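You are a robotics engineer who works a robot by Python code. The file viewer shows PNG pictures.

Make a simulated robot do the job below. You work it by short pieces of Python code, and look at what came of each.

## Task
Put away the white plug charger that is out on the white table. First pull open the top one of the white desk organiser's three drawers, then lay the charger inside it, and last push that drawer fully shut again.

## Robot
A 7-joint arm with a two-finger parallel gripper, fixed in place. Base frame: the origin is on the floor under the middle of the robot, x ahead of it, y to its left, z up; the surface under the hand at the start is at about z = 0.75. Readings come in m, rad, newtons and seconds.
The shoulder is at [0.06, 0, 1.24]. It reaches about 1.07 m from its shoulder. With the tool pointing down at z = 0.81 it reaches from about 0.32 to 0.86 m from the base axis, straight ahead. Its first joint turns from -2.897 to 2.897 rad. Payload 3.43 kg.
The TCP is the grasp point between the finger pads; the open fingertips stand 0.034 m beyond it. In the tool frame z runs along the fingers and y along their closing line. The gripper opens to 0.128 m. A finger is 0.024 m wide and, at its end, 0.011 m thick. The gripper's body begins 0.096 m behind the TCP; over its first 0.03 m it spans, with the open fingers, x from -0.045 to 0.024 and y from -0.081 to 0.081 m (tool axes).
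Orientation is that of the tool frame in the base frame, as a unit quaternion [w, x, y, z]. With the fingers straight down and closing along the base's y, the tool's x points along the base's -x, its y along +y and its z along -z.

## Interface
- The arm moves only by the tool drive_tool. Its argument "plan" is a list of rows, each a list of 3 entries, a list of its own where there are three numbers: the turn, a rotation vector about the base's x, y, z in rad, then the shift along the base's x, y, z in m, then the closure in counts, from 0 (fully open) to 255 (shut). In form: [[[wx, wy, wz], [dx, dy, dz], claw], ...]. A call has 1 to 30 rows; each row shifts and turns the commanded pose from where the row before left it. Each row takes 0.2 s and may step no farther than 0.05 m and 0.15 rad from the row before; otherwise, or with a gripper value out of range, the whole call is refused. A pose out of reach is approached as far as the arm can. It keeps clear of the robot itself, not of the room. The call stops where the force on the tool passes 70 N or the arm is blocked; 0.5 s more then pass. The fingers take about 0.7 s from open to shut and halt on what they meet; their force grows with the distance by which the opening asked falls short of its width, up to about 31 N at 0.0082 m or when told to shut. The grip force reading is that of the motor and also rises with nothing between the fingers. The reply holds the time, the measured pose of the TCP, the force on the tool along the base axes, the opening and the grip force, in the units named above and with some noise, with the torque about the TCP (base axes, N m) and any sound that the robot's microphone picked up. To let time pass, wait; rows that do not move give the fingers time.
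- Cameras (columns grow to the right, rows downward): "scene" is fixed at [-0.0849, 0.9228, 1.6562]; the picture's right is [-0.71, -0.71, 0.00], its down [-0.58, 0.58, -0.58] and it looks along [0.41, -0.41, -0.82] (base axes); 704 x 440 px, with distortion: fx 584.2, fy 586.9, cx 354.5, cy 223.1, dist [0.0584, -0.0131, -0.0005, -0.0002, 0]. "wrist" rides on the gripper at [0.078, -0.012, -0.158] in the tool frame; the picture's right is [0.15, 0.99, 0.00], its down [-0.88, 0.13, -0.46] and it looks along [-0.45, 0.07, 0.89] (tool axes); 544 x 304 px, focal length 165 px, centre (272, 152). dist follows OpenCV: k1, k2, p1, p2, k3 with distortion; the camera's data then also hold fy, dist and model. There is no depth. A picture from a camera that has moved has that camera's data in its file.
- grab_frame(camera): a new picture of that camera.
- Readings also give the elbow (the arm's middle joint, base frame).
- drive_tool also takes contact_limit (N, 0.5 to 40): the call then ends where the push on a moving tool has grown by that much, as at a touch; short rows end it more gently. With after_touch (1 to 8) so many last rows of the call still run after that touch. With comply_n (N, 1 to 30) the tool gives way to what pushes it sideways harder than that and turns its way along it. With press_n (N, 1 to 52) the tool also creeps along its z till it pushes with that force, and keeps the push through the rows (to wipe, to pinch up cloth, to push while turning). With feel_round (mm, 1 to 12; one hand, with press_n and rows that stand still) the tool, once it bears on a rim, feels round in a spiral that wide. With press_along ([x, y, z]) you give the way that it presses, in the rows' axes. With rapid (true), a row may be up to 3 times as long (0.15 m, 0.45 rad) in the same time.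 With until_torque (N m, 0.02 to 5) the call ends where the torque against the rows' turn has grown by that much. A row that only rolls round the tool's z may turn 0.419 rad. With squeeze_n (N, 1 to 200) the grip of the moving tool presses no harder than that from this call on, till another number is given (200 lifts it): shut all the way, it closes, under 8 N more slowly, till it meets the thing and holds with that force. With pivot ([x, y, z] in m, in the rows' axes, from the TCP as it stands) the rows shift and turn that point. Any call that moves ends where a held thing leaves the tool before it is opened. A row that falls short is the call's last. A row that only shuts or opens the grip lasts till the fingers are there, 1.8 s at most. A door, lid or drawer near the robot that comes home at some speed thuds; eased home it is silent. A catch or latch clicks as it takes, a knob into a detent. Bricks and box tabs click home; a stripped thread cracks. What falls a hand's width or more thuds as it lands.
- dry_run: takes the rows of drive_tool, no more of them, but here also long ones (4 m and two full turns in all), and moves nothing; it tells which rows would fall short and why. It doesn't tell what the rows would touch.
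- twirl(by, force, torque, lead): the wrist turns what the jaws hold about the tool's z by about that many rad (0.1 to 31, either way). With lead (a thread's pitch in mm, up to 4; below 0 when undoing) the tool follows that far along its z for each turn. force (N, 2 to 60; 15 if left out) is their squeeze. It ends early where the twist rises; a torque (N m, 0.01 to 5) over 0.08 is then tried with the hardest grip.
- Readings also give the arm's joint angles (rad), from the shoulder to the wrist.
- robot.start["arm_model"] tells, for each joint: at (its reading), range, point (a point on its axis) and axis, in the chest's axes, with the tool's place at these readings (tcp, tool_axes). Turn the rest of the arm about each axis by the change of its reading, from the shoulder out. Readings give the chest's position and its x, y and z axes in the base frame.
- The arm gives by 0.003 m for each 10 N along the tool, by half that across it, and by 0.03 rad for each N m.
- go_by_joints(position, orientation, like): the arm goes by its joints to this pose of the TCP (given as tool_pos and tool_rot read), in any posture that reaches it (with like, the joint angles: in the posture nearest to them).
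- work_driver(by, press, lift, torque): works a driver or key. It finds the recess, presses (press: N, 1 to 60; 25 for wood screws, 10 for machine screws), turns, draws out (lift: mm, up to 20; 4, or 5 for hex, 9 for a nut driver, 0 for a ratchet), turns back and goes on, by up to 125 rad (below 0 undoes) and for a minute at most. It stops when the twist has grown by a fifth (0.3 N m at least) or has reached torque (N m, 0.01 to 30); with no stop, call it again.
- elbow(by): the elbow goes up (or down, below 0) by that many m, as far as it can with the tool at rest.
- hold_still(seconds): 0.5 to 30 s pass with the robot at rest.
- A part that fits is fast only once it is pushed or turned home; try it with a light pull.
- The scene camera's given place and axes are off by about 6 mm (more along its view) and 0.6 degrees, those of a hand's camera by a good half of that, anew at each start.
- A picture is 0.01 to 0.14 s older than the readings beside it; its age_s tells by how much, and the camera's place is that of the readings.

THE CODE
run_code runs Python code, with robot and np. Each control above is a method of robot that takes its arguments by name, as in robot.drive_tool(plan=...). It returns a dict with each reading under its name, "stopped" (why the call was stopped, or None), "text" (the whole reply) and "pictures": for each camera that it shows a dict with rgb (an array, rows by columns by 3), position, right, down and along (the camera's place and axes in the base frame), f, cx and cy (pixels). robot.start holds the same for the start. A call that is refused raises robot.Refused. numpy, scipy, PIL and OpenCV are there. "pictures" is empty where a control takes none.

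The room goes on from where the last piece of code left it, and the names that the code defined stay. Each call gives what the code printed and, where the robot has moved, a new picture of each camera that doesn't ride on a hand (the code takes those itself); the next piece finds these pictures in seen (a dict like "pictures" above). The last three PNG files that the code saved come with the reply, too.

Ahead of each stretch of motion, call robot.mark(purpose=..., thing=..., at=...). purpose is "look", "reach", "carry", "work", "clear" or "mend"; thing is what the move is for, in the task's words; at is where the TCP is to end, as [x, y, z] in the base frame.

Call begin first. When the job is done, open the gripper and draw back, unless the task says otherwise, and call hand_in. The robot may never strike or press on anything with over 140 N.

Request:
begin()

```text
The code runs in /workdir/runs/start0.
time: 0.0
tool_pos: [0.2976, 0.4701, 1.0889]
tool_rot: [0.0, 0.0, 1.0, 0.0]
contact_force: [1.3, -0.5, 0.4]
moment: [0.0, 0.02, -0.04]
grip_width: 0.128
gripper_force: 0.0
joint angles: [-0.195, 1.796, -1.51, 1.923, -1.339, 1.548, -1.018]
elbow: [0.465, 0.1203, 1.3408]
chest position: [0.0594, -0.0004, 1.2389]
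chest axes: [[1.0, 0.0004, 0.0001], [-0.0004, 1.0, -0.0001], [-0.0001, 0.0001, 1.0]]
at 0 s; pictures: scene
```

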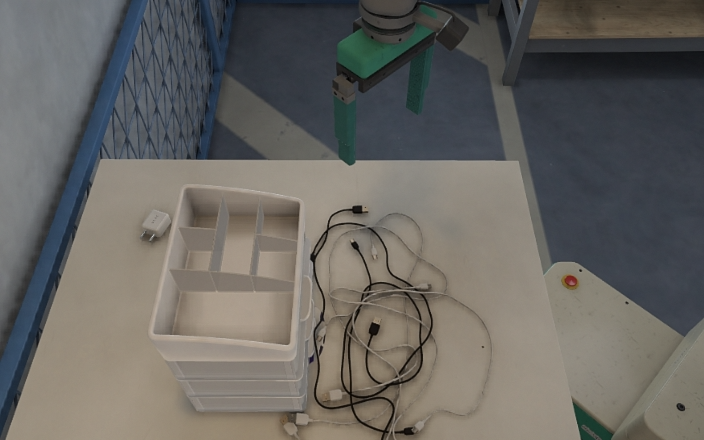

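```python
from PIL import Image
import cv2
print(robot.start.keys())
print(robot.start['arm_model'])
s=robot.grab_frame(camera="scene"); w=robot.grab_frame(camera="wrist")
S0=s['pictures']['scene']; W0=w['pictures']['wrist']
for P in (S0,W0): print({k:v for k,v in P.items() if k!='rgb'})
def save(P,name,scale=2,crop=None):
    im=Image.fromarray(np.asarray(P['rgb']).astype(np.uint8))
    if crop: im=im.crop(crop)
    im=im.resize((int(im.width*scale),int(im.height*scale)),Image.BICUBIC); im.save(name)
save(S0,'s.png',2); save(W0,'w.png',3); save(S0,'s2.png',4,(120,160,380,440))
```

```text
dict_keys(['stopped', 'text', 'time', 'tool_pos', 'tool_rot', 'contact_force', 'moment', 'grip_width', 'gripper_force', 'joint angles', 'elbow', 'chest position', 'chest axes', 'pictures', 'arm_model'])
{'at': [-0.196, 1.79647, -1.51023, 1.92318, -1.33832, 1.54898, -1.0184], 'range': [[-2.86234, 2.86234], [-1.46608, 2.16421], [-2.56563, 2.56563], [0.03491, 2.56563], [-2.86234, 2.86234], [-2.00713, 2.00713], [-3.00197, 3.00197]], 'point': [[0.0001, -0.0001, 0.1002], [0.0001, -0.0001, 0.0002], [0.1247, 0.0247, 0.0293], [0.4071, 0.122, 0.0998], [0.3759, 0.2479, 0.1065], [0.2383, 0.4708, 0.1007], [0.2383, 0.4709, 0.0307]], 'axis': [[-0.0001, 0.0001, -1.0], [0.1948, -0.9808, -0.0001], [0.956, 0.1898, 0.2238], [-0.2073, -0.1029, 0.9729], [-0.5249, 0.8509, -0.0218], [-0.8511, -0.525, -0.0001], [0.0, 0.0001, -1.0]], 'slides': [False, False, False, False, False, False, False], 'tcp': [0.2383, 0.4709, -0.1503], 'tool_axes': [[-1.0, -0.0003, 0.0], [-0.0003, 1.0, 0.0001], [0.0, 0.0001, -1.0]]}
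{'position': array([-0.0849,  0.9228,  1.6562]), 'right': array([-0.7062, -0.708 ,  0.    ]), 'down': array([-0.5786,  0.5771, -0.5764]), 'along': array([ 0.4081, -0.407 , -0.8172]), 'f': 584.2, 'cx': 354.5, 'cy': 223.1, 'fy': 586.9, 'dist': array([ 0.0584, -0.0131, -0.0005, -0.0002,  0.    ]), 'model': 'radial', 'age_s': 0.107}
{'position': array([0.2199, 0.459 , 1.2466]), 'right': array([-1.475e-01,  9.890e-01, -8.000e-04]), 'down': array([0.88  , 0.1317, 0.4565]), 'along': array([ 0.4515,  0.0666, -0.8898]), 'f': 164.6, 'cx': 272.0, 'cy': 152.0, 'age_s': 0.023}
at 0 s; pictures: s.png, w.png, s2.png
```

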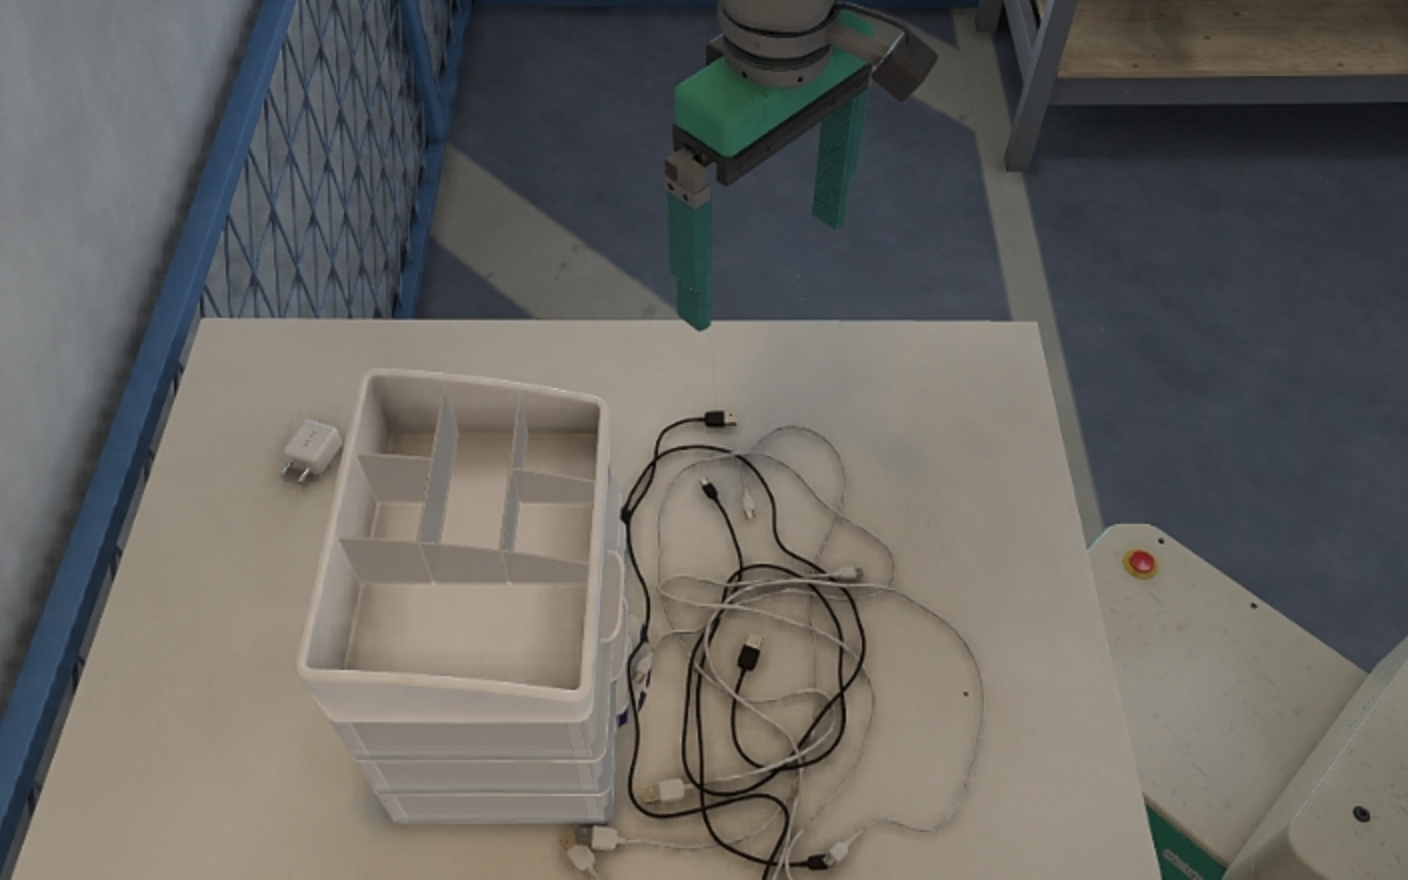

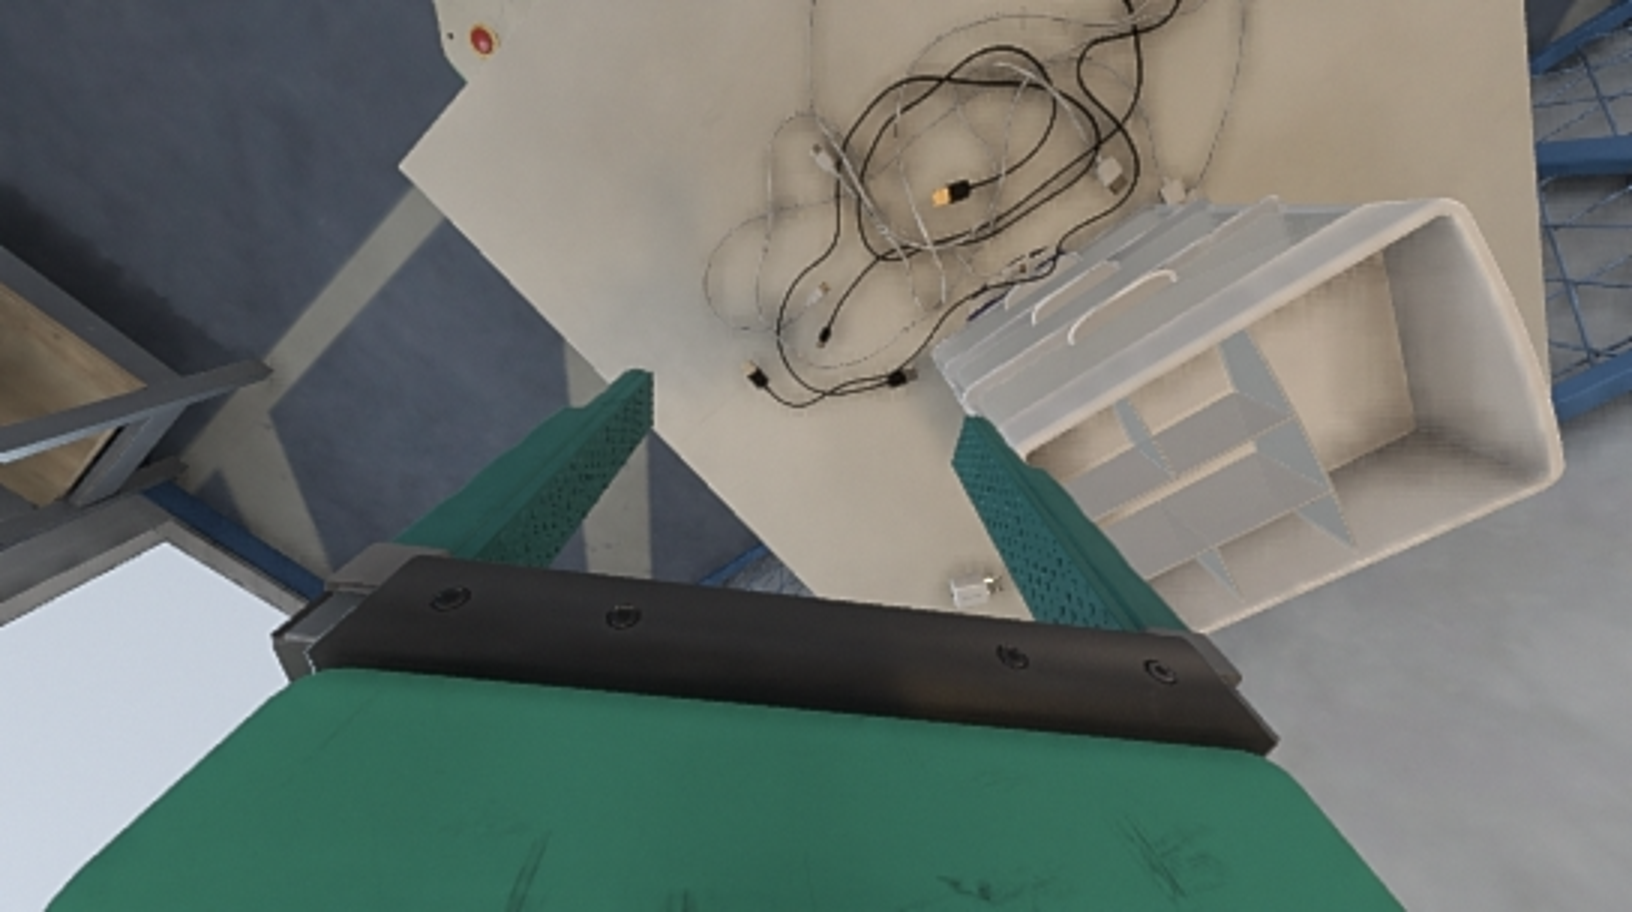

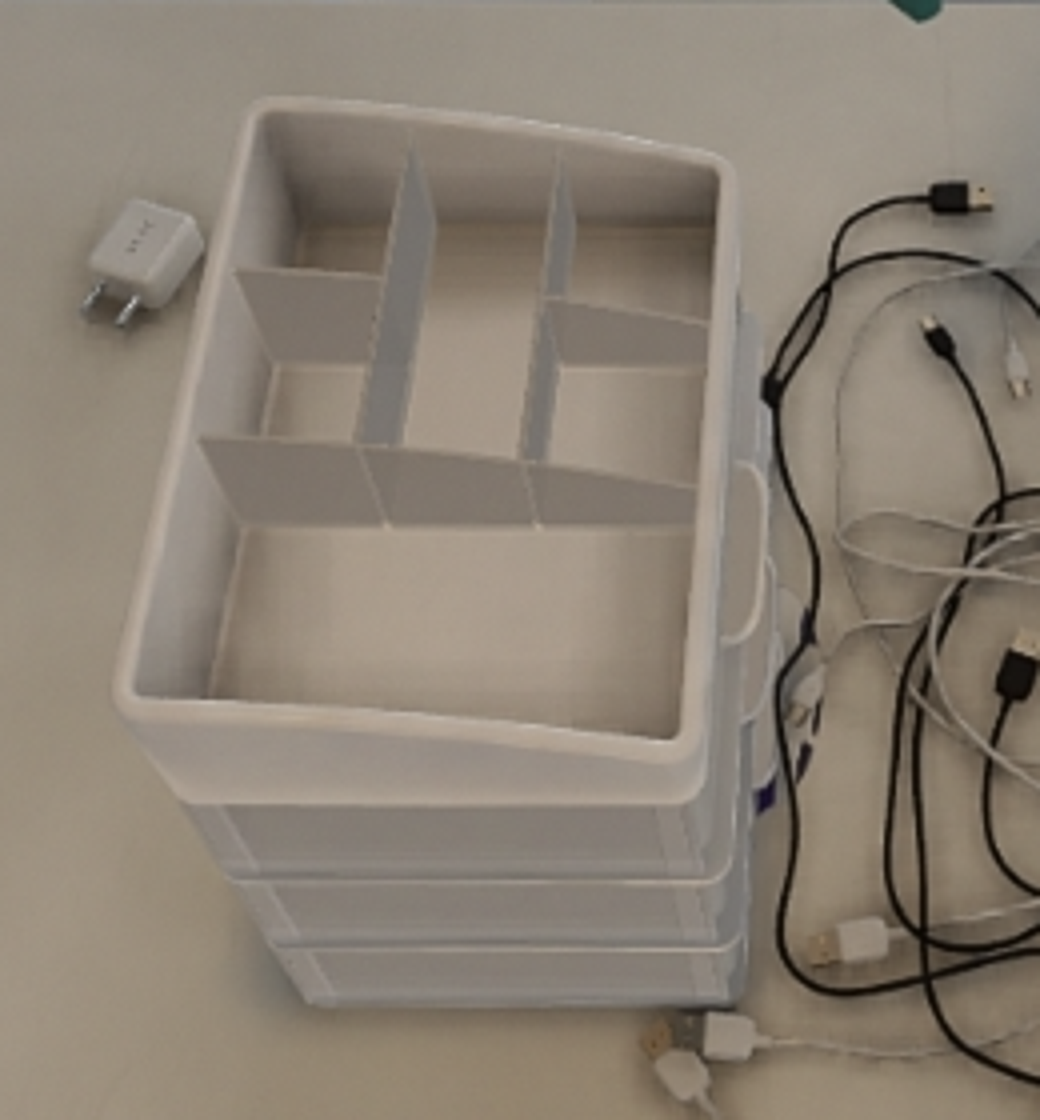

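```python
from scipy.spatial.transform import Rotation as Rot
from PIL import ImageDraw
def grab(cam,n=6):
    fs=[robot.grab_frame(camera=cam) for _ in range(n)]
    P=dict(fs[-1]['pictures'][cam]); P['rgb']=np.mean([np.asarray(f['pictures'][cam]['rgb'],float) for f in fs],0)
    for k in ('position','right','down','along'): P[k]=np.mean([f['pictures'][cam][k] for f in fs],0)
    return P
def KD(P):
    K=np.array([[P['f'],0,P['cx']],[0,P.get('fy',P['f']),P['cy']],[0,0,1.]]); D=np.array(P.get('dist',np.zeros(5)),float); return K,D
def Rm(P): return np.array([P['right'],P['down'],P['along']])
def ray(P,u,v):
    K,D=KD(P); x=cv2.undistortPoints(np.array([[[u,v]]],float),K,D)[0,0]
    d=Rm(P).T@np.array([x[0],x[1],1]); return np.array(P['position']),d/np.linalg.norm(d)
def onz(P,u,v,z):
    o,d=ray(P,u,v); return o+d*(z-o[2])/d[2]
def proj(P,X):
    X=np.atleast_2d(np.array(X,float)); K,D=KD(P); c=(X-P['position'])@Rm(P).T
    return cv2.projectPoints(c,np.zeros(3),np.zeros(3),K,D)[0][:,0]
def tri(*obs):
    A=np.zeros((3,3));b=np.zeros(3);rs=[]
    for P,u,v in obs:
        o,d=ray(P,u,v); M=np.eye(3)-np.outer(d,d); A+=M;b+=M@o; rs.append((o,M))
    X=np.linalg.solve(A,b); return X,[round(float(np.linalg.norm(M@(X-o))),4) for o,M in rs]
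def zoom(P,name,box,sc,lo=None,hi=None,pts=None,grid=10,lines=None):
    a=np.asarray(P['rgb'],float)[box[1]:box[3],box[0]:box[2]]
    lo=np.percentile(a,1) if lo is None else lo; hi=np.percentile(a,99.9) if hi is None else hi
    a=np.clip((a-lo)/(hi-lo)*255,0,255).astype(np.uint8)
    im=Image.fromarray(a).resize((a.shape[1]*sc,a.shape[0]*sc),Image.BICUBIC); d=ImageDraw.Draw(im)
    f=lambda u,v:((u-box[0]+.5)*sc,(v-box[1]+.5)*sc)
    for u in range(-(-box[0]//grid)*grid,box[2],grid):
        x,_=f(u,0); d.line([x,0,x,8],fill='yellow'); d.text((x+2,8),str(u),fill='yellow')
        for v in range(-(-box[1]//grid)*grid,box[3],grid):
            x,y=f(u,v); d.ellipse([x-1,y-1,x+1,y+1],fill='cyan')
    for v in range(-(-box[1]//grid)*grid,box[3],grid):
        _,y=f(0,v); d.line([0,y,8,y],fill='yellow'); d.text((10,y-5),str(v),fill='yellow')
    if pts is not None:
        for u,v in pts:
            x,y=f(u,v); d.ellipse([x-3,y-3,x+3,y+3],outline='red')
    if lines is not None:
        for L in lines: d.line([f(*p) for p in proj(P,L)],fill='red')
    im.save(name)
np.set_printoptions(precision=4,suppress=True)
S0=grab('scene',10); W0=grab('wrist',10)
zoom(S0,'a.png',(260,180,350,430),5,60,190)
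zoom(W0,'b.png',(300,50,530,220),7,80,220)
zoom(S0,'c.png',(125,195,190,255),14)
print(robot.grab_frame(camera='scene')['time'])
```

```text
Traceback (most recent call last):
  File "code2", line 48, in <module>
    print(robot.grab_frame(camera='scene')['time'])
          ~~~~~~~~~~~~~~~~~~~~~~~~~~~~~~~~^^^^^^^^
KeyError: 'time'
at 0 s; pictures: a.png, b.png, c.png
```

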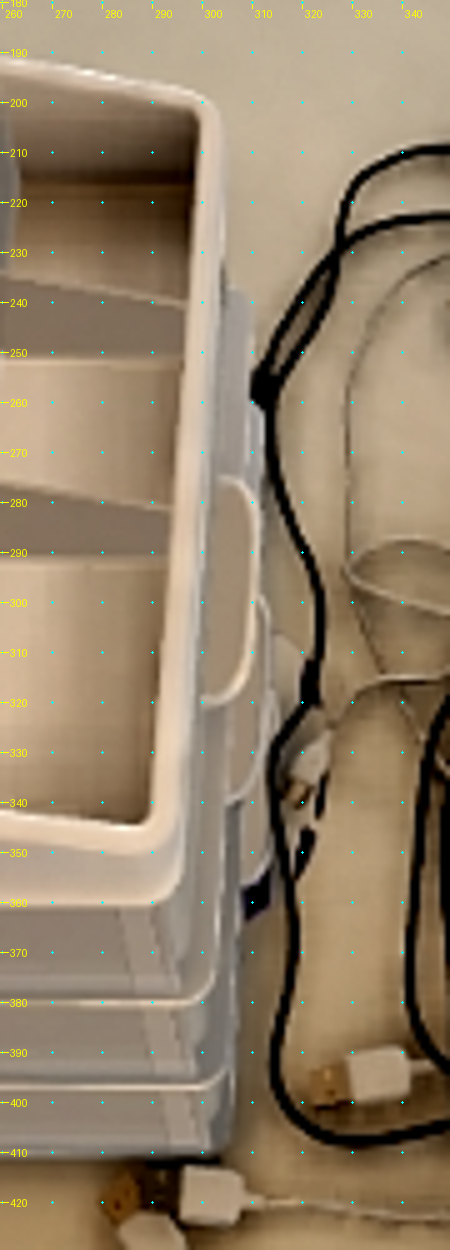

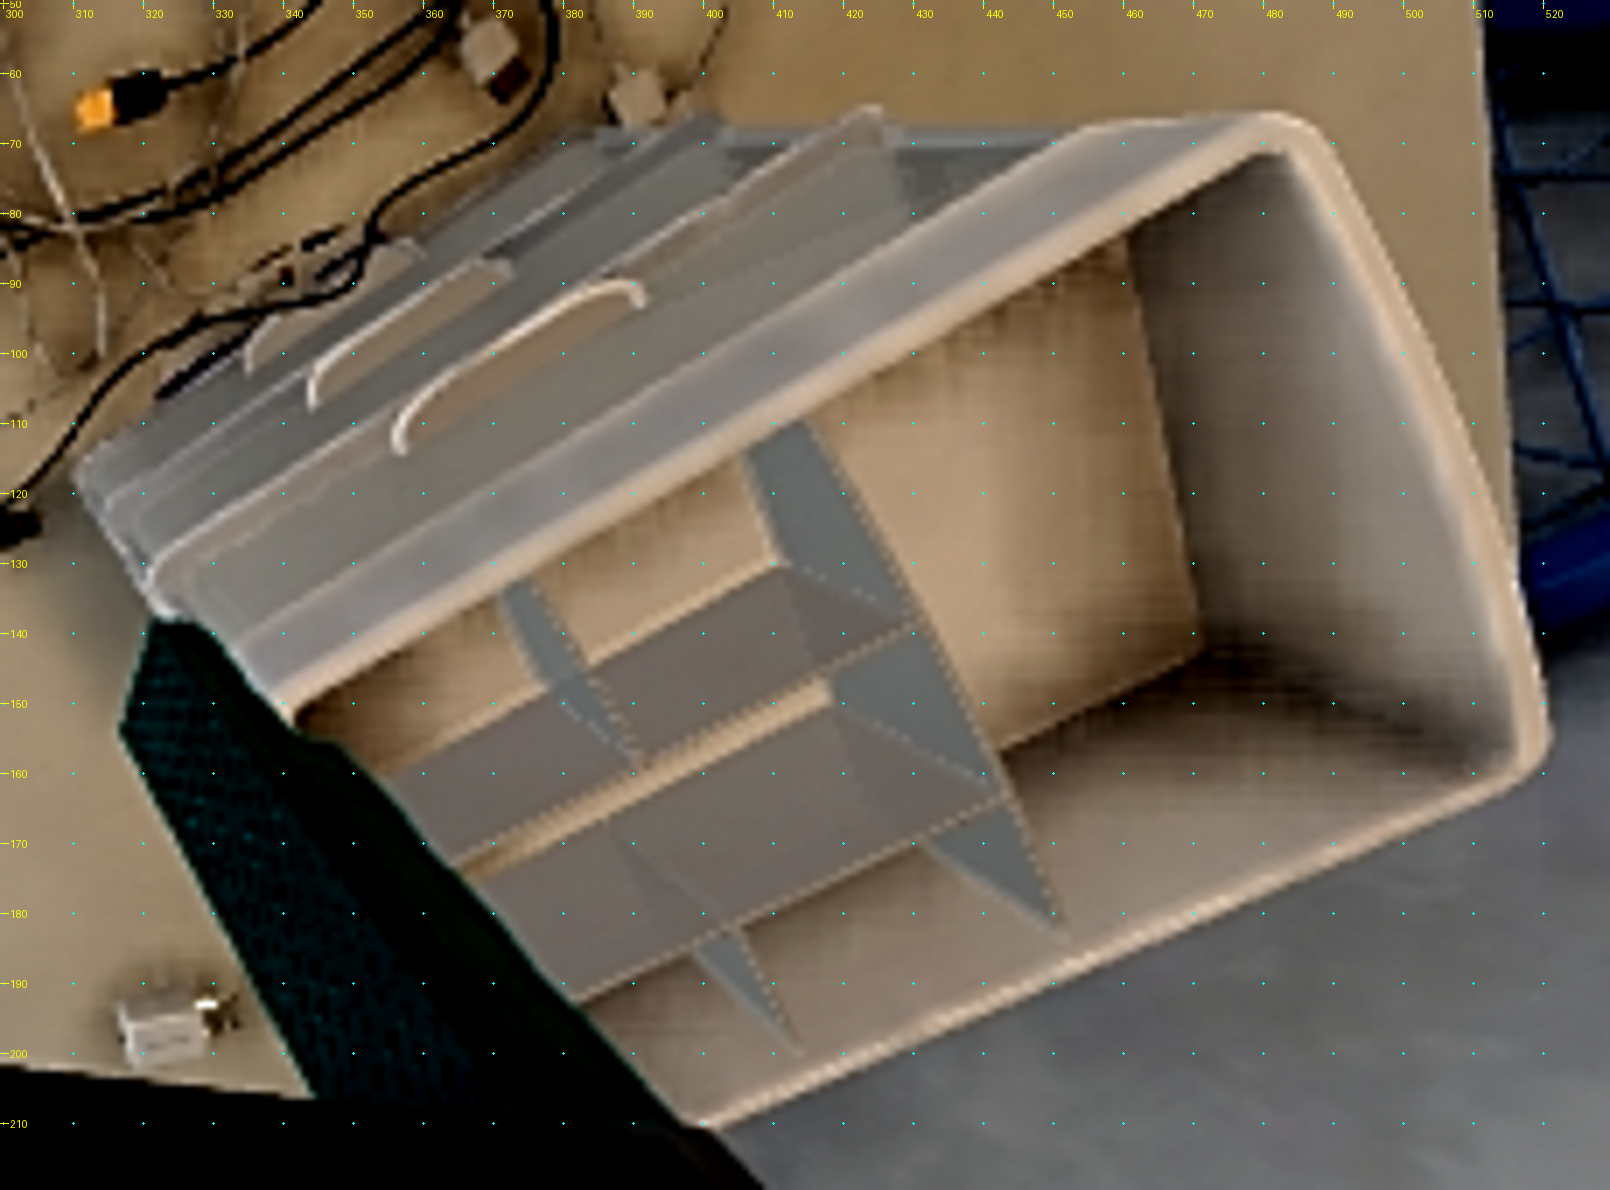

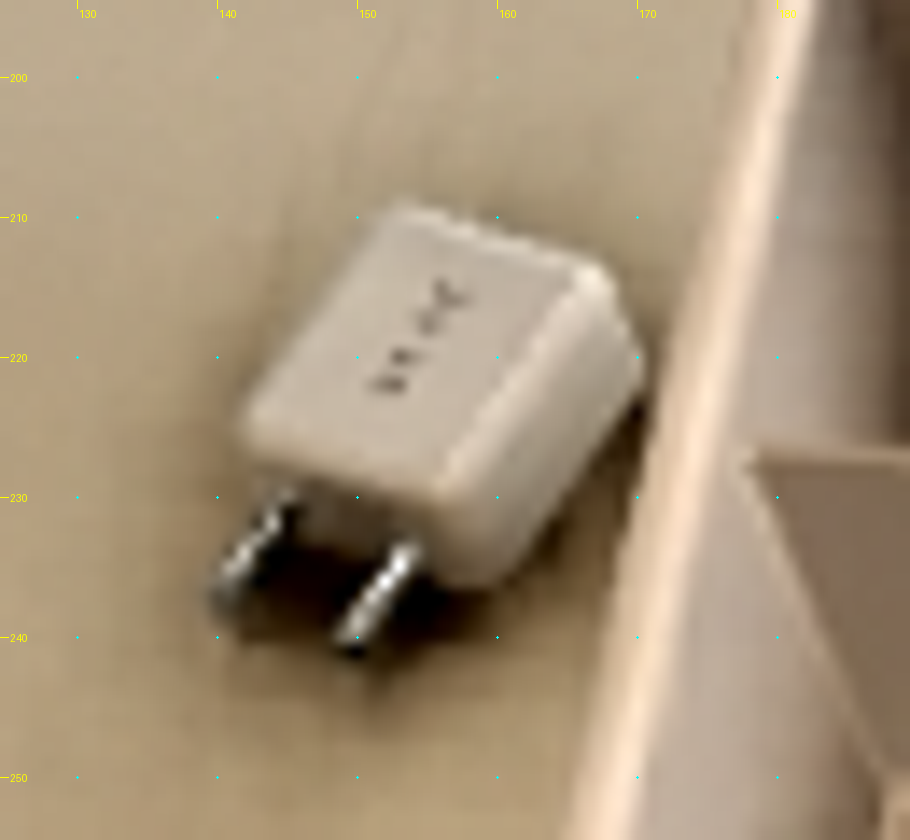

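```python
pairs={
'h_far':((303.5,275.5),(356.7,113.7)),
'h_near':((299.8,319.7),(391.2,93.0)),
'rim_in_front_near':((289.5,344.2),(482.5,71)),
'rim_in_front_far':((299.3,201.5),(341,152)),
'rim_in_back_near':((152.8,333.7),(516,158.5)),
'div1':((251.3,275),(430,139)),
'div2':((209.3,271),(443.5,163.5)),
'div3':((169.5,269.3),(451.5,182.5)),
'div4':((178,227),(414,200)),
'floor_back_near':((172,334),(471,142.5)),
'usb_gold':((377,321),(313,65)),
'usb_blk':((374.5,329),(319.3,63.3)),
'usb_blk2':((357,209),(253,126)),
'micro':((355,245),(274.7,111.5)),
'usbw':((335.5,394.5),(369.5,56.5)),
'tablecorner':((518.3,160.6),(132.7,55.3)),
'charger_top':((154.7,219.3),(323.3,198.3)),
}
T={}
for k,(a,b) in pairs.items():
    T[k],e=tri((S0,*a),(W0,*b)); print(k,T[k],e)
for p in [(101,159.5),(518,160.6),(579,439),(9,439),(196,411),(304,411)]: print(p,onz(S0,*p,0.75))
zoom(W0,'b.png',(320,70,410,130),16,80,220)
zoom(S0,'a.png',(285,265,330,365),12,60,190)
```

```text
h_far [0.2852 0.6602 0.8812] [0.0028, 0.0028]
h_near [0.2328 0.7136 0.8842] [0.0032, 0.0032]
rim_in_front_near [0.1804 0.7694 0.9746] [0.0023, 0.0023]
rim_in_front_far [0.3431 0.6102 0.9676] [0.001, 0.001]
rim_in_back_near [0.2945 0.8828 1.0066] [0.001, 0.001]
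div1 [0.2879 0.7438 0.9842] [0.0001, 0.0001]
div2 [0.3246 0.7816 0.9961] [0.0001, 0.0001]
div3 [0.3594 0.8171 1.0002] [0.0007, 0.0007]
div4 [0.4084 0.7706 1.    ] [0.0005, 0.0005]
floor_back_near [0.2979 0.8618 0.957 ] [0.008, 0.008]
usb_gold [0.2012 0.5746 0.7228] [0.0054, 0.0054]
usb_blk [0.1939 0.5898 0.7252] [0.0045, 0.0045]
usb_blk2 [0.4073 0.4215 0.7072] [0.0026, 0.0026]
micro [0.3468 0.4871 0.7116] [0.0029, 0.0029]
usbw [0.1581 0.7179 0.7317] [0.004, 0.004]
tablecorner [0.2505 0.0856 0.7201] [0.0106, 0.0106]
charger_top [0.6498 0.7312 0.7422] [0.002, 0.002]
(101, 159.5) [0.8424 0.7249 0.75  ]
(518, 160.6) [0.2419 0.1255 0.75  ]
(579, 439) [-0.1461  0.5114  0.75  ]
(9, 439) [0.4529 1.1079 0.75  ]
(196, 411) [0.2905 0.8923 0.75  ]
(304, 411) [0.1728 0.7757 0.75  ]
at 0 s; pictures: b.png, a.png
```

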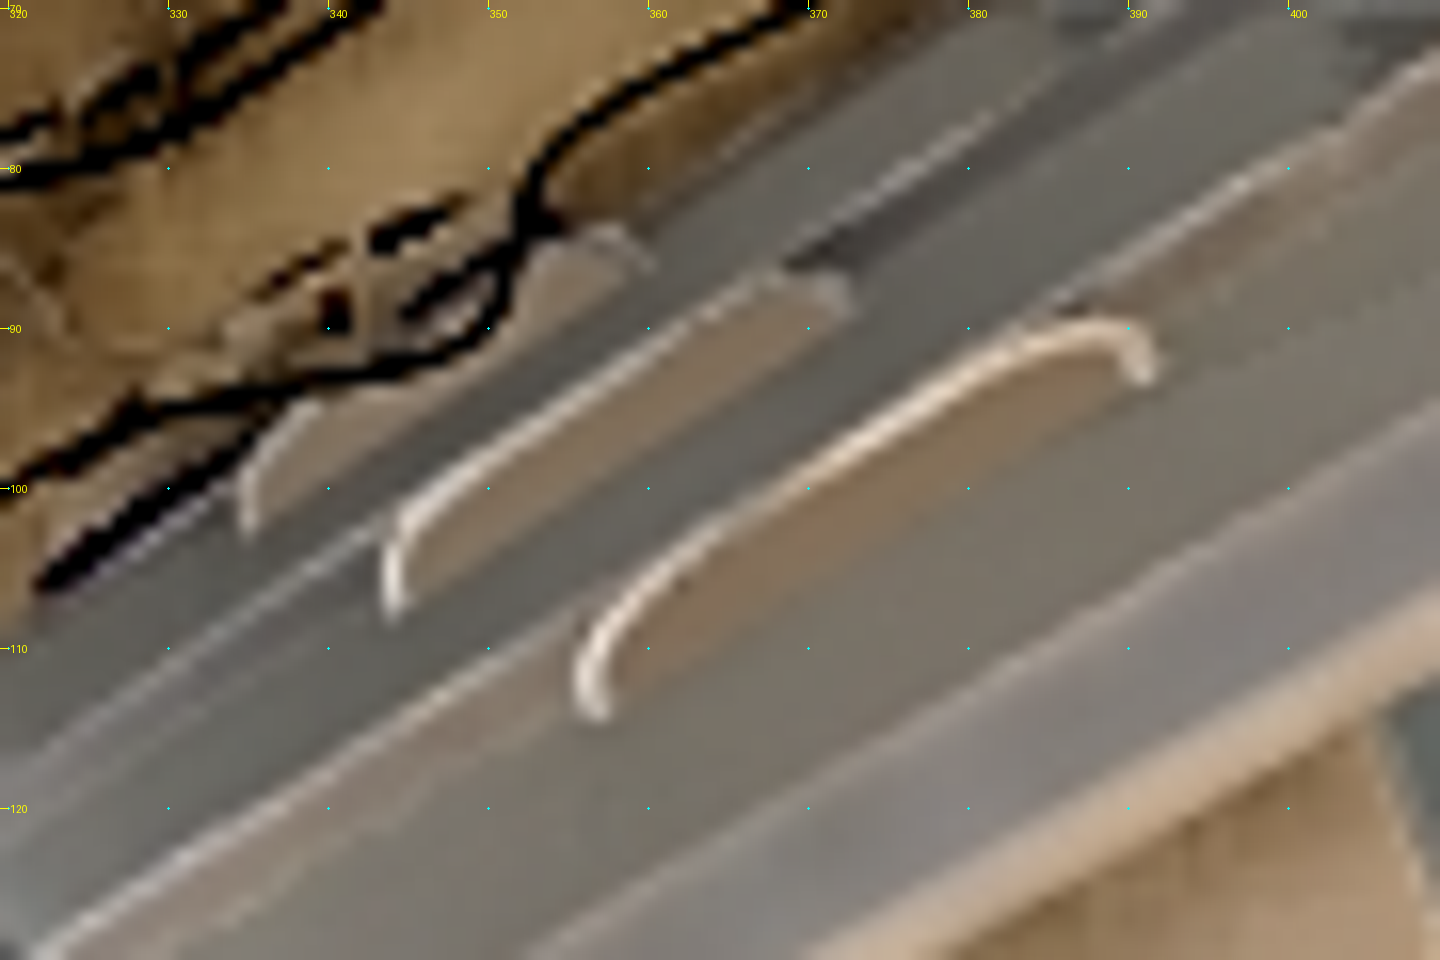

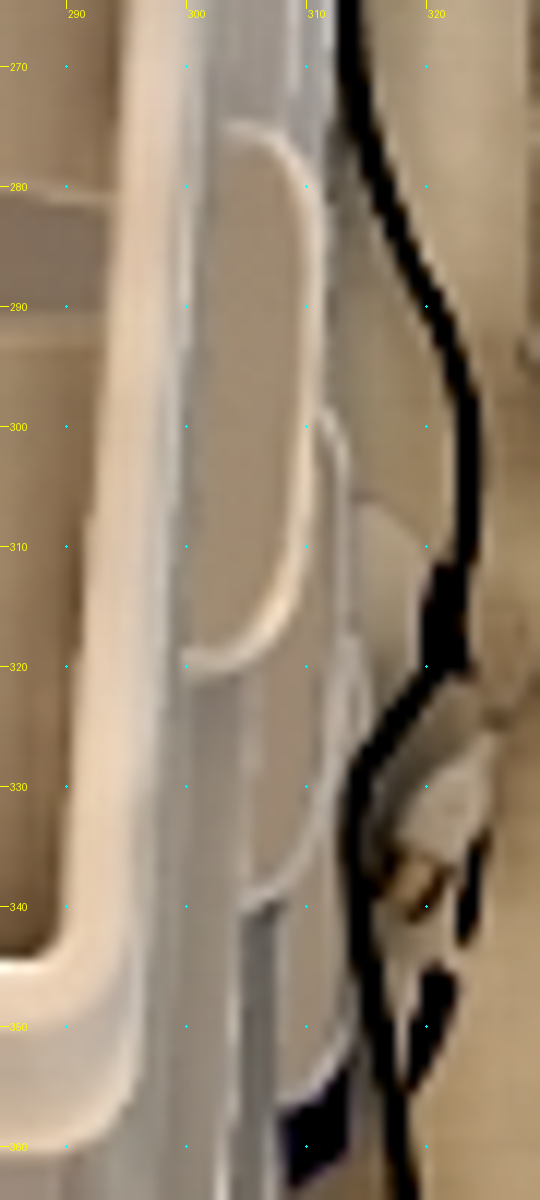

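```python
zoom(S0,'a.png',(320,0,480,175),7)
zoom(W0,'b.png',(190,0,410,170),7)
zoom(S0,'c.png',(270,190,510,440),5)
```

```text
at 0 s; pictures: a.png, b.png, c.png
```

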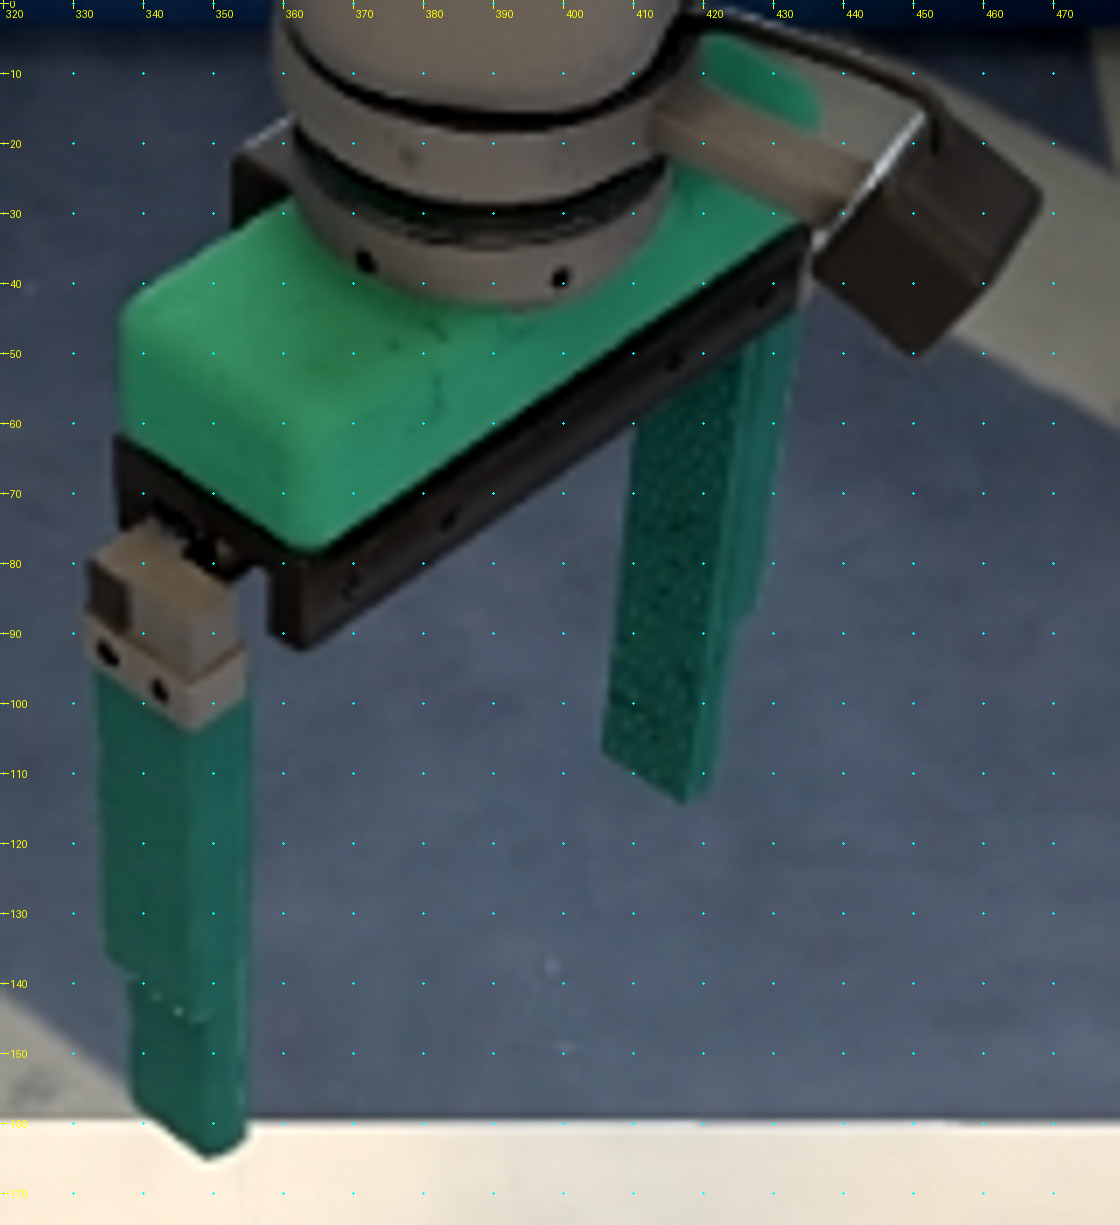

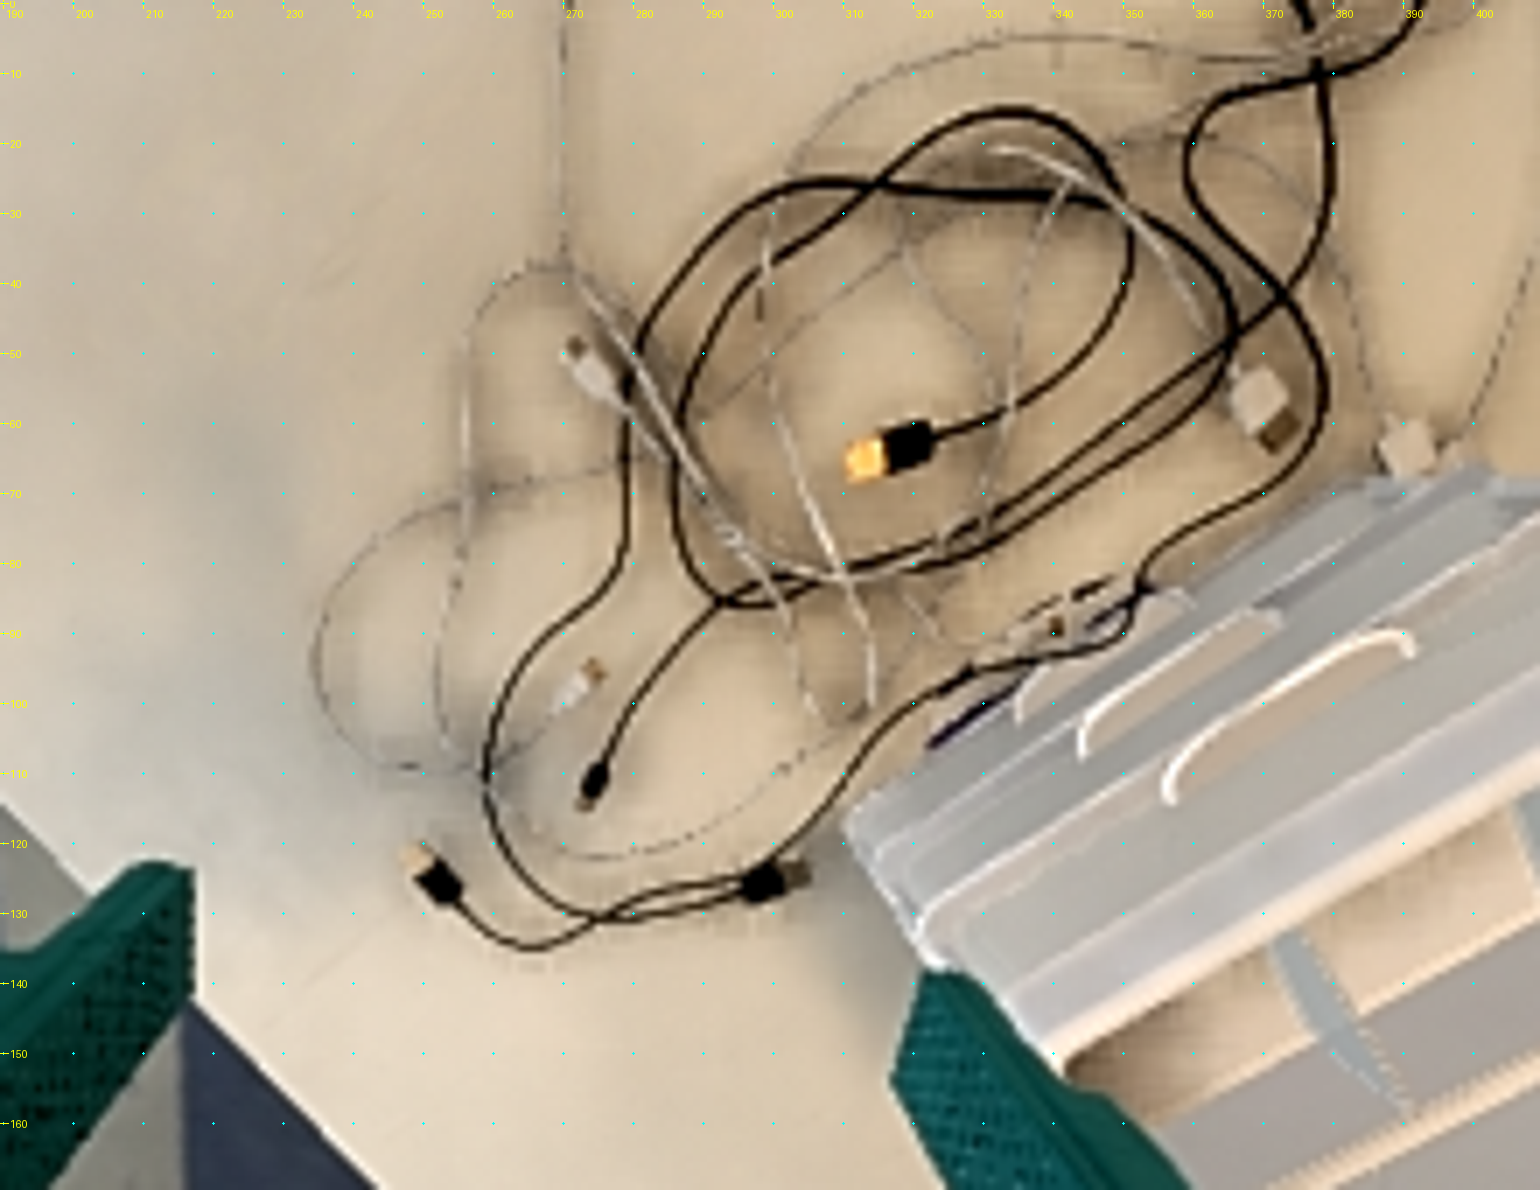

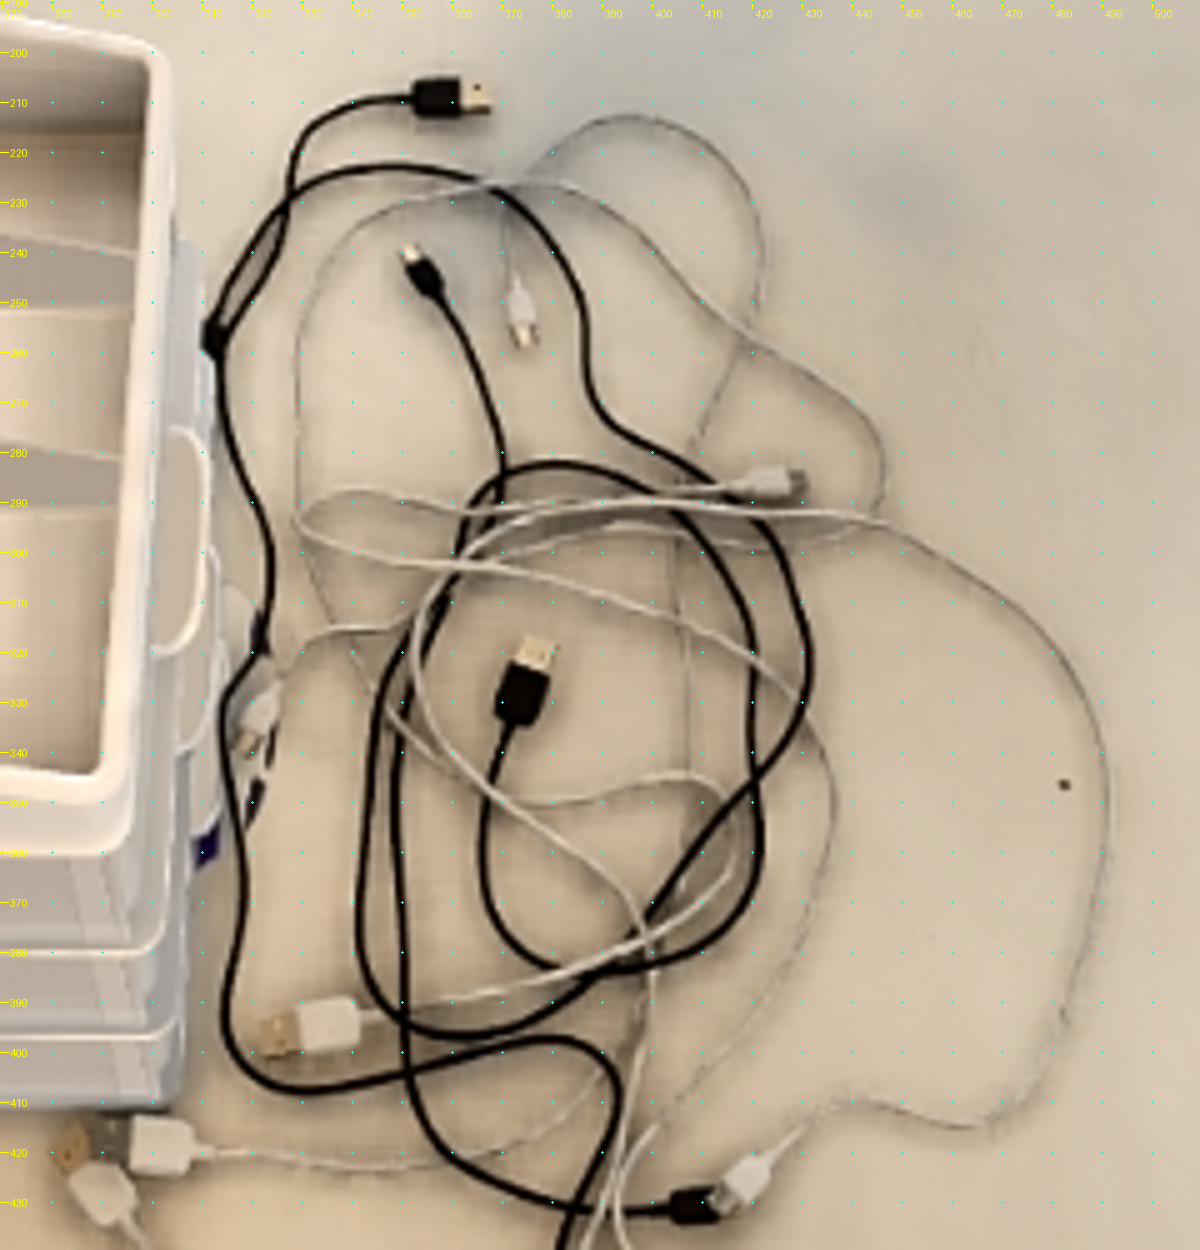

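```python
from scipy.optimize import least_squares
def Rq(q): return Rot.from_quat([q[1],q[2],q[3],q[0]]).as_matrix()
def qR(R):
    q=Rot.from_matrix(R).as_quat(); return [q[3],q[0],q[1],q[2]]
st=robot.start; p0=np.array(st['tool_pos']); R0=Rq(st['tool_rot'])
V={'S':S0,'W0':W0}
known=[] # view, X, uv
for t,uv in [((-.012,-.064,.034),(405.5,107)),((.012,-.064,.034),(417.3,114.6)),((.012,.064,.034),(354.8,162))]:
    known.append(('S',p0+R0@np.array(t),uv))
for t,uv in [((.012,-.064,.034),(217,123.7)),((-.012,-.064,.034),(217,141.5)),((.012,.064,.034),(321.3,138.3)),((-.012,.064,.034),(316.7,154))]:
    known.append(('W0',p0+R0@np.array(t),uv))
for v,X,uv in known: print(v,proj(V[v],X)[0],uv)
obs={k:{'S':a,'W0':b} for k,(a,b) in pairs.items() if k not in('floor_back_near',)}
obs['usb_gold']={'S':(376.8,320.3),'W0':(313.2,65)}
obs['usb_blk']={'S':(374,328.3),'W0':(319.3,63.2)}
obs['usb_blk2']={'S':(356.7,209),'W0':(252.3,125.8)}
obs['micro']={'S':(354.3,244.6),'W0':(274.5,111.1)}
obs['x1']={'S':(351,404),'W0':(372.5,42)}
obs['x2']={'S':(420.3,346.5),'W0':(315,26)}
obs['x3']={'S':(384.5,431.5),'W0':(378,10.3)}
zp={'usb_blk2':(0.755,.004),'micro':(0.754,.004),'tablecorner':(0.75,.004),'usb_blk':(0.755,.005)}
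def corr(P,d):
    Q=dict(P); R=Rm(P); Q['position']=np.array(P['position'])+R.T@d[:3]
    R2=Rot.from_rotvec(d[3:6]).as_matrix()@R; Q['right'],Q['down'],Q['along']=R2
    Q['f']=P['f']*(1+d[6])
    if 'fy' in P: Q['fy']=P['fy']*(1+d[6])
    return Q
def BA(ztab_sig=0.01,fs=0.003,verbose=True):
    global dS,dW,PT,dz
    keys=[k for k in obs if len(obs[k])>1]
    x0=np.concatenate([np.zeros(15)]+[tri(*[(V[v],*uv) for v,uv in obs[k].items()])[0] for k in keys])
    def res(x):
        C={v:corr(P,x[:7] if v[0]=='S' else x[7:14]) for v,P in V.items()}
        r=[x[:3]/[.004,.004,.007],x[3:6]/.007,[x[6]/fs],x[7:10]/.0025,x[10:13]/.004,[x[13]/fs],[x[14]/ztab_sig]]
        for v,X,uv in known: r.append((proj(C[v],X)[0]-uv)/1.0)
        for i,k in enumerate(keys):
            X=x[15+3*i:18+3*i]
            for v,uv in obs[k].items(): r.append((proj(C[v],X)[0]-uv)/.6)
            if k in zp: r.append([(X[2]-zp[k][0]-x[14])/zp[k][1]*2])
        return np.concatenate(r)
    o=least_squares(res,x0,loss='soft_l1',f_scale=2,x_scale=0.01); x=o.x
    dS,dW,dz=x[:7],x[7:14],x[14]; PT={k:x[15+3*i:18+3*i] for i,k in enumerate(keys)}
    print('cost',o.cost,'dS',dS,'dW',dW,'dz',dz)
    if verbose:
        for k in keys: print(k,PT[k],{v:np.round(proj(C(V[v]),PT[k])[0]-uv,1).tolist() for v,uv in obs[k].items()})
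        for v,X,uv in known: print(v,proj(C(V[v]),X)[0]-uv)
def C(P): return corr(P,dS if 'dist' in P else dW)
BA()
```

```text
S [413.7569 100.324 ] (405.5, 107)
S [426.0797 108.5099] (417.3, 114.6)
S [364.3943 155.5344] (354.8, 162)
W0 [220.2428 121.3233] (217, 123.7)
W0 [220.1376 139.6743] (217, 141.5)
W0 [323.9179 136.1171] (321.3, 138.3)
W0 [318.6176 153.0022] (316.7, 154)
cost 9.435533226722214 dS [ 0.0044 -0.0028  0.0021 -0.0074 -0.0097  0.0022  0.0005] dW [ 0.0031 -0.0022  0.0002 -0.0007 -0.0005 -0.0013  0.    ] dz -0.0028775078999465444
h_far [0.2769 0.6506 0.9011] {'S': [0.1, 0.1], 'W0': [0.0, 0.2]}
h_near [0.2273 0.7027 0.9011] {'S': [0.1, 0.0], 'W0': [0.0, 0.1]}
rim_in_front_near [0.1775 0.7576 0.9851] {'S': [-0.3, -0.1], 'W0': [-0.1, -0.4]}
rim_in_front_far [0.3314 0.6022 0.9863] {'S': [0.1, 0.1], 'W0': [0.0, 0.2]}
rim_in_back_near [0.2888 0.8687 1.015 ] {'S': [0.1, 0.1], 'W0': [0.0, 0.2]}
div1 [0.2809 0.7317 0.9961] {'S': [-0.5, -0.4], 'W0': [-0.0, -0.9]}
div2 [0.3168 0.7688 1.007 ] {'S': [-0.2, -0.2], 'W0': [0.0, -0.4]}
div3 [0.3512 0.8037 1.0105] {'S': [0.2, 0.3], 'W0': [-0.0, 0.6]}
div4 [0.3976 0.758  1.0116] {'S': [0.1, 0.1], 'W0': [-0.0, 0.2]}
usb_gold [0.1956 0.5689 0.7531] {'S': [0.1, 0.0], 'W0': [0.1, 0.1]}
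usb_blk [0.1889 0.5831 0.7529] {'S': [-0.1, 0.1], 'W0': [-0.2, 0.0]}
usb_blk2 [0.386  0.4252 0.7519] {'S': [0.1, -0.0], 'W0': [0.1, 0.1]}
micro [0.3315 0.4865 0.7511] {'S': [0.1, 0.1], 'W0': [0.1, 0.2]}
usbw [0.1543 0.707  0.7536] {'S': [-0.2, -0.1], 'W0': [-0.1, -0.4]}
tablecorner [0.2417 0.097  0.7467] {'S': [-0.3, -0.1], 'W0': [-0.1, -0.3]}
charger_top [0.6233 0.7183 0.7706] {'S': [-0.1, -0.1], 'W0': [0.0, -0.3]}
x1 [0.1253 0.7009 0.7572] {'S': [0.2, 0.0], 'W0': [0.1, 0.3]}
x2 [0.1132 0.5516 0.7512] {'S': [-0.1, -0.0], 'W0': [-0.0, -0.1]}
x3 [0.0622 0.6919 0.7479] {'S': [0.2, 0.0], 'W0': [0.1, 0.3]}
S [-0.1653 -0.3014]
S [0.3018 0.3443]
S [ 0.8444 -0.1815]
W0 [ 0.5088 -0.3783]
W0 [0.559 0.096]
W0 [ 0.1087 -0.372 ]
W0 [-0.45    0.7445]
at 0 s; pictures: none, as the robot has not moved
```

```python
Sc=C(S0); Wc=C(W0)
d=PT['rim_in_front_near']-PT['rim_in_front_far']; print('lat ang',np.degrees(np.arctan2(d[1],d[0])),np.linalg.norm(d))
d=PT['rim_in_back_near']-PT['rim_in_front_near']; print('dep ang',np.degrees(np.arctan2(d[1],d[0])),np.linalg.norm(d))
a=np.radians(44.9); es=np.array([np.cos(a),np.sin(a),0]); et=np.array([-np.sin(a),np.cos(a),0]); ez=np.array([0,0,1.])
B=np.array([es,et,ez])
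for k in ['h_far','h_near','rim_in_front_near','rim_in_front_far','rim_in_back_near','charger_top']: print(k,B@PT[k])
print('handle outline')
for uv in [(311.3,284),(311.3,292),(310.7,300),(310,308),(308.8,315),(305,320),(301,320.6),(305,274.6)]: print(B@onz(Sc,*uv,0.901))
for uv in [(370,97.5),(363,102),(380,91.5),(375,102)]: print('w',B@onz(Wc,*uv,0.901))
def onplane(P,u,v,n,c):
    o,d=ray(P,u,v); return o+d*(c-n@o)/(n@d)
tn=(B@PT['rim_in_front_near'])[1]+0.007
print('side')
for uv in [(270,360),(270,380),(270,396.5),(270,411),(167,360),(196,411),(295,355),(303,372),(305,392)]: print(uv,B@onplane(Sc,*uv,et,tn))
print('charger')
cs=[onz(Sc,*uv,0.770) for uv in [(152.5,208.5),(168,213.7),(156.5,231),(141,225.7)]]
print(np.array(cs)); 
for i in range(4):
    d=cs[(i+1)%4]-cs[i]; print(np.linalg.norm(d),np.degrees(np.arctan2(d[1],d[0])))
print(np.mean(cs,0))
pr=[onz(Sc,*uv,0.759) for uv in [(145.3,229.7),(140,237.3),(154,233.3),(149.3,240.3)]]; print(np.array(pr))
for i,j in [(0,1),(2,3),(1,3)]:
    d=pr[j]-pr[i]; print(np.linalg.norm(d),np.degrees(np.arctan2(d[1],d[0])))
for p in [(101,159.5),(518,160.6),(579,439),(9,439)]: print(p,B@onz(Sc,*p,0.748))
```

```text
lat ang 134.7295803102302 0.2187617750170241
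dep ang 44.954847603554825 0.1601276305042539
h_far [0.6554 0.2654 0.9011]
h_near [0.657  0.3373 0.9011]
rim_in_front_near [0.6605 0.4113 0.9851]
rim_in_front_far [0.6598 0.1926 0.9863]
rim_in_back_near [0.8178 0.4115 1.015 ]
charger_top [0.9485 0.0689 0.7706]
handle outline
[0.6434 0.2796 0.901 ]
[0.6428 0.2929 0.901 ]
[0.6431 0.306  0.901 ]
[0.6436 0.3188 0.901 ]
[0.6448 0.3299 0.901 ]
[0.6498 0.3377 0.901 ]
[0.6554 0.3386 0.901 ]
[0.6535 0.2636 0.901 ]
w [0.64   0.3002 0.901 ]
w [0.6401 0.2855 0.901 ]
w [0.6408 0.3204 0.901 ]
w [0.6546 0.3051 0.901 ]
side
(270, 360) [0.6868 0.4183 0.9527]
(270, 380) [0.6941 0.4183 0.8845]
(270, 396.5) [0.7009 0.4183 0.8202]
(270, 411) [0.7076 0.4183 0.7565]
(167, 360) [0.8152 0.4183 0.9536]
(196, 411) [0.8196 0.4183 0.7582]
(295, 355) [0.6542 0.4183 0.9683]
(303, 372) [0.6477 0.4183 0.9129]
(305, 392) [0.6494 0.4183 0.8384]
charger
[[0.6473 0.707  0.77  ]
 [0.6171 0.6936 0.77  ]
 [0.5989 0.731  0.77  ]
 [0.6286 0.7441 0.77  ]]
0.033076782405132614 -156.1489176488897
0.04154686667981892 115.8856012515173
0.03246917046684318 23.87149806007199
0.04158442785298473 -63.27828113489528
[0.623  0.7189 0.77  ]
[[0.6243 0.7415 0.759 ]
 [0.6166 0.7578 0.759 ]
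 [0.6063 0.7348 0.759 ]
 [0.5992 0.7496 0.759 ]]
0.018022770468273004 115.22498783585486
0.01642908541055134 115.71157273715941
0.01924081020497361 -154.91261655954287
(101, 159.5) [ 1.0941 -0.0961  0.748 ]
(518, 160.6) [ 0.2402 -0.1005  0.748 ]
(579, 439) [0.2414 0.4544 0.748 ]
(9, 439) [1.0885 0.453  0.748 ]
at 0 s; pictures: none, as the robot has not moved
```

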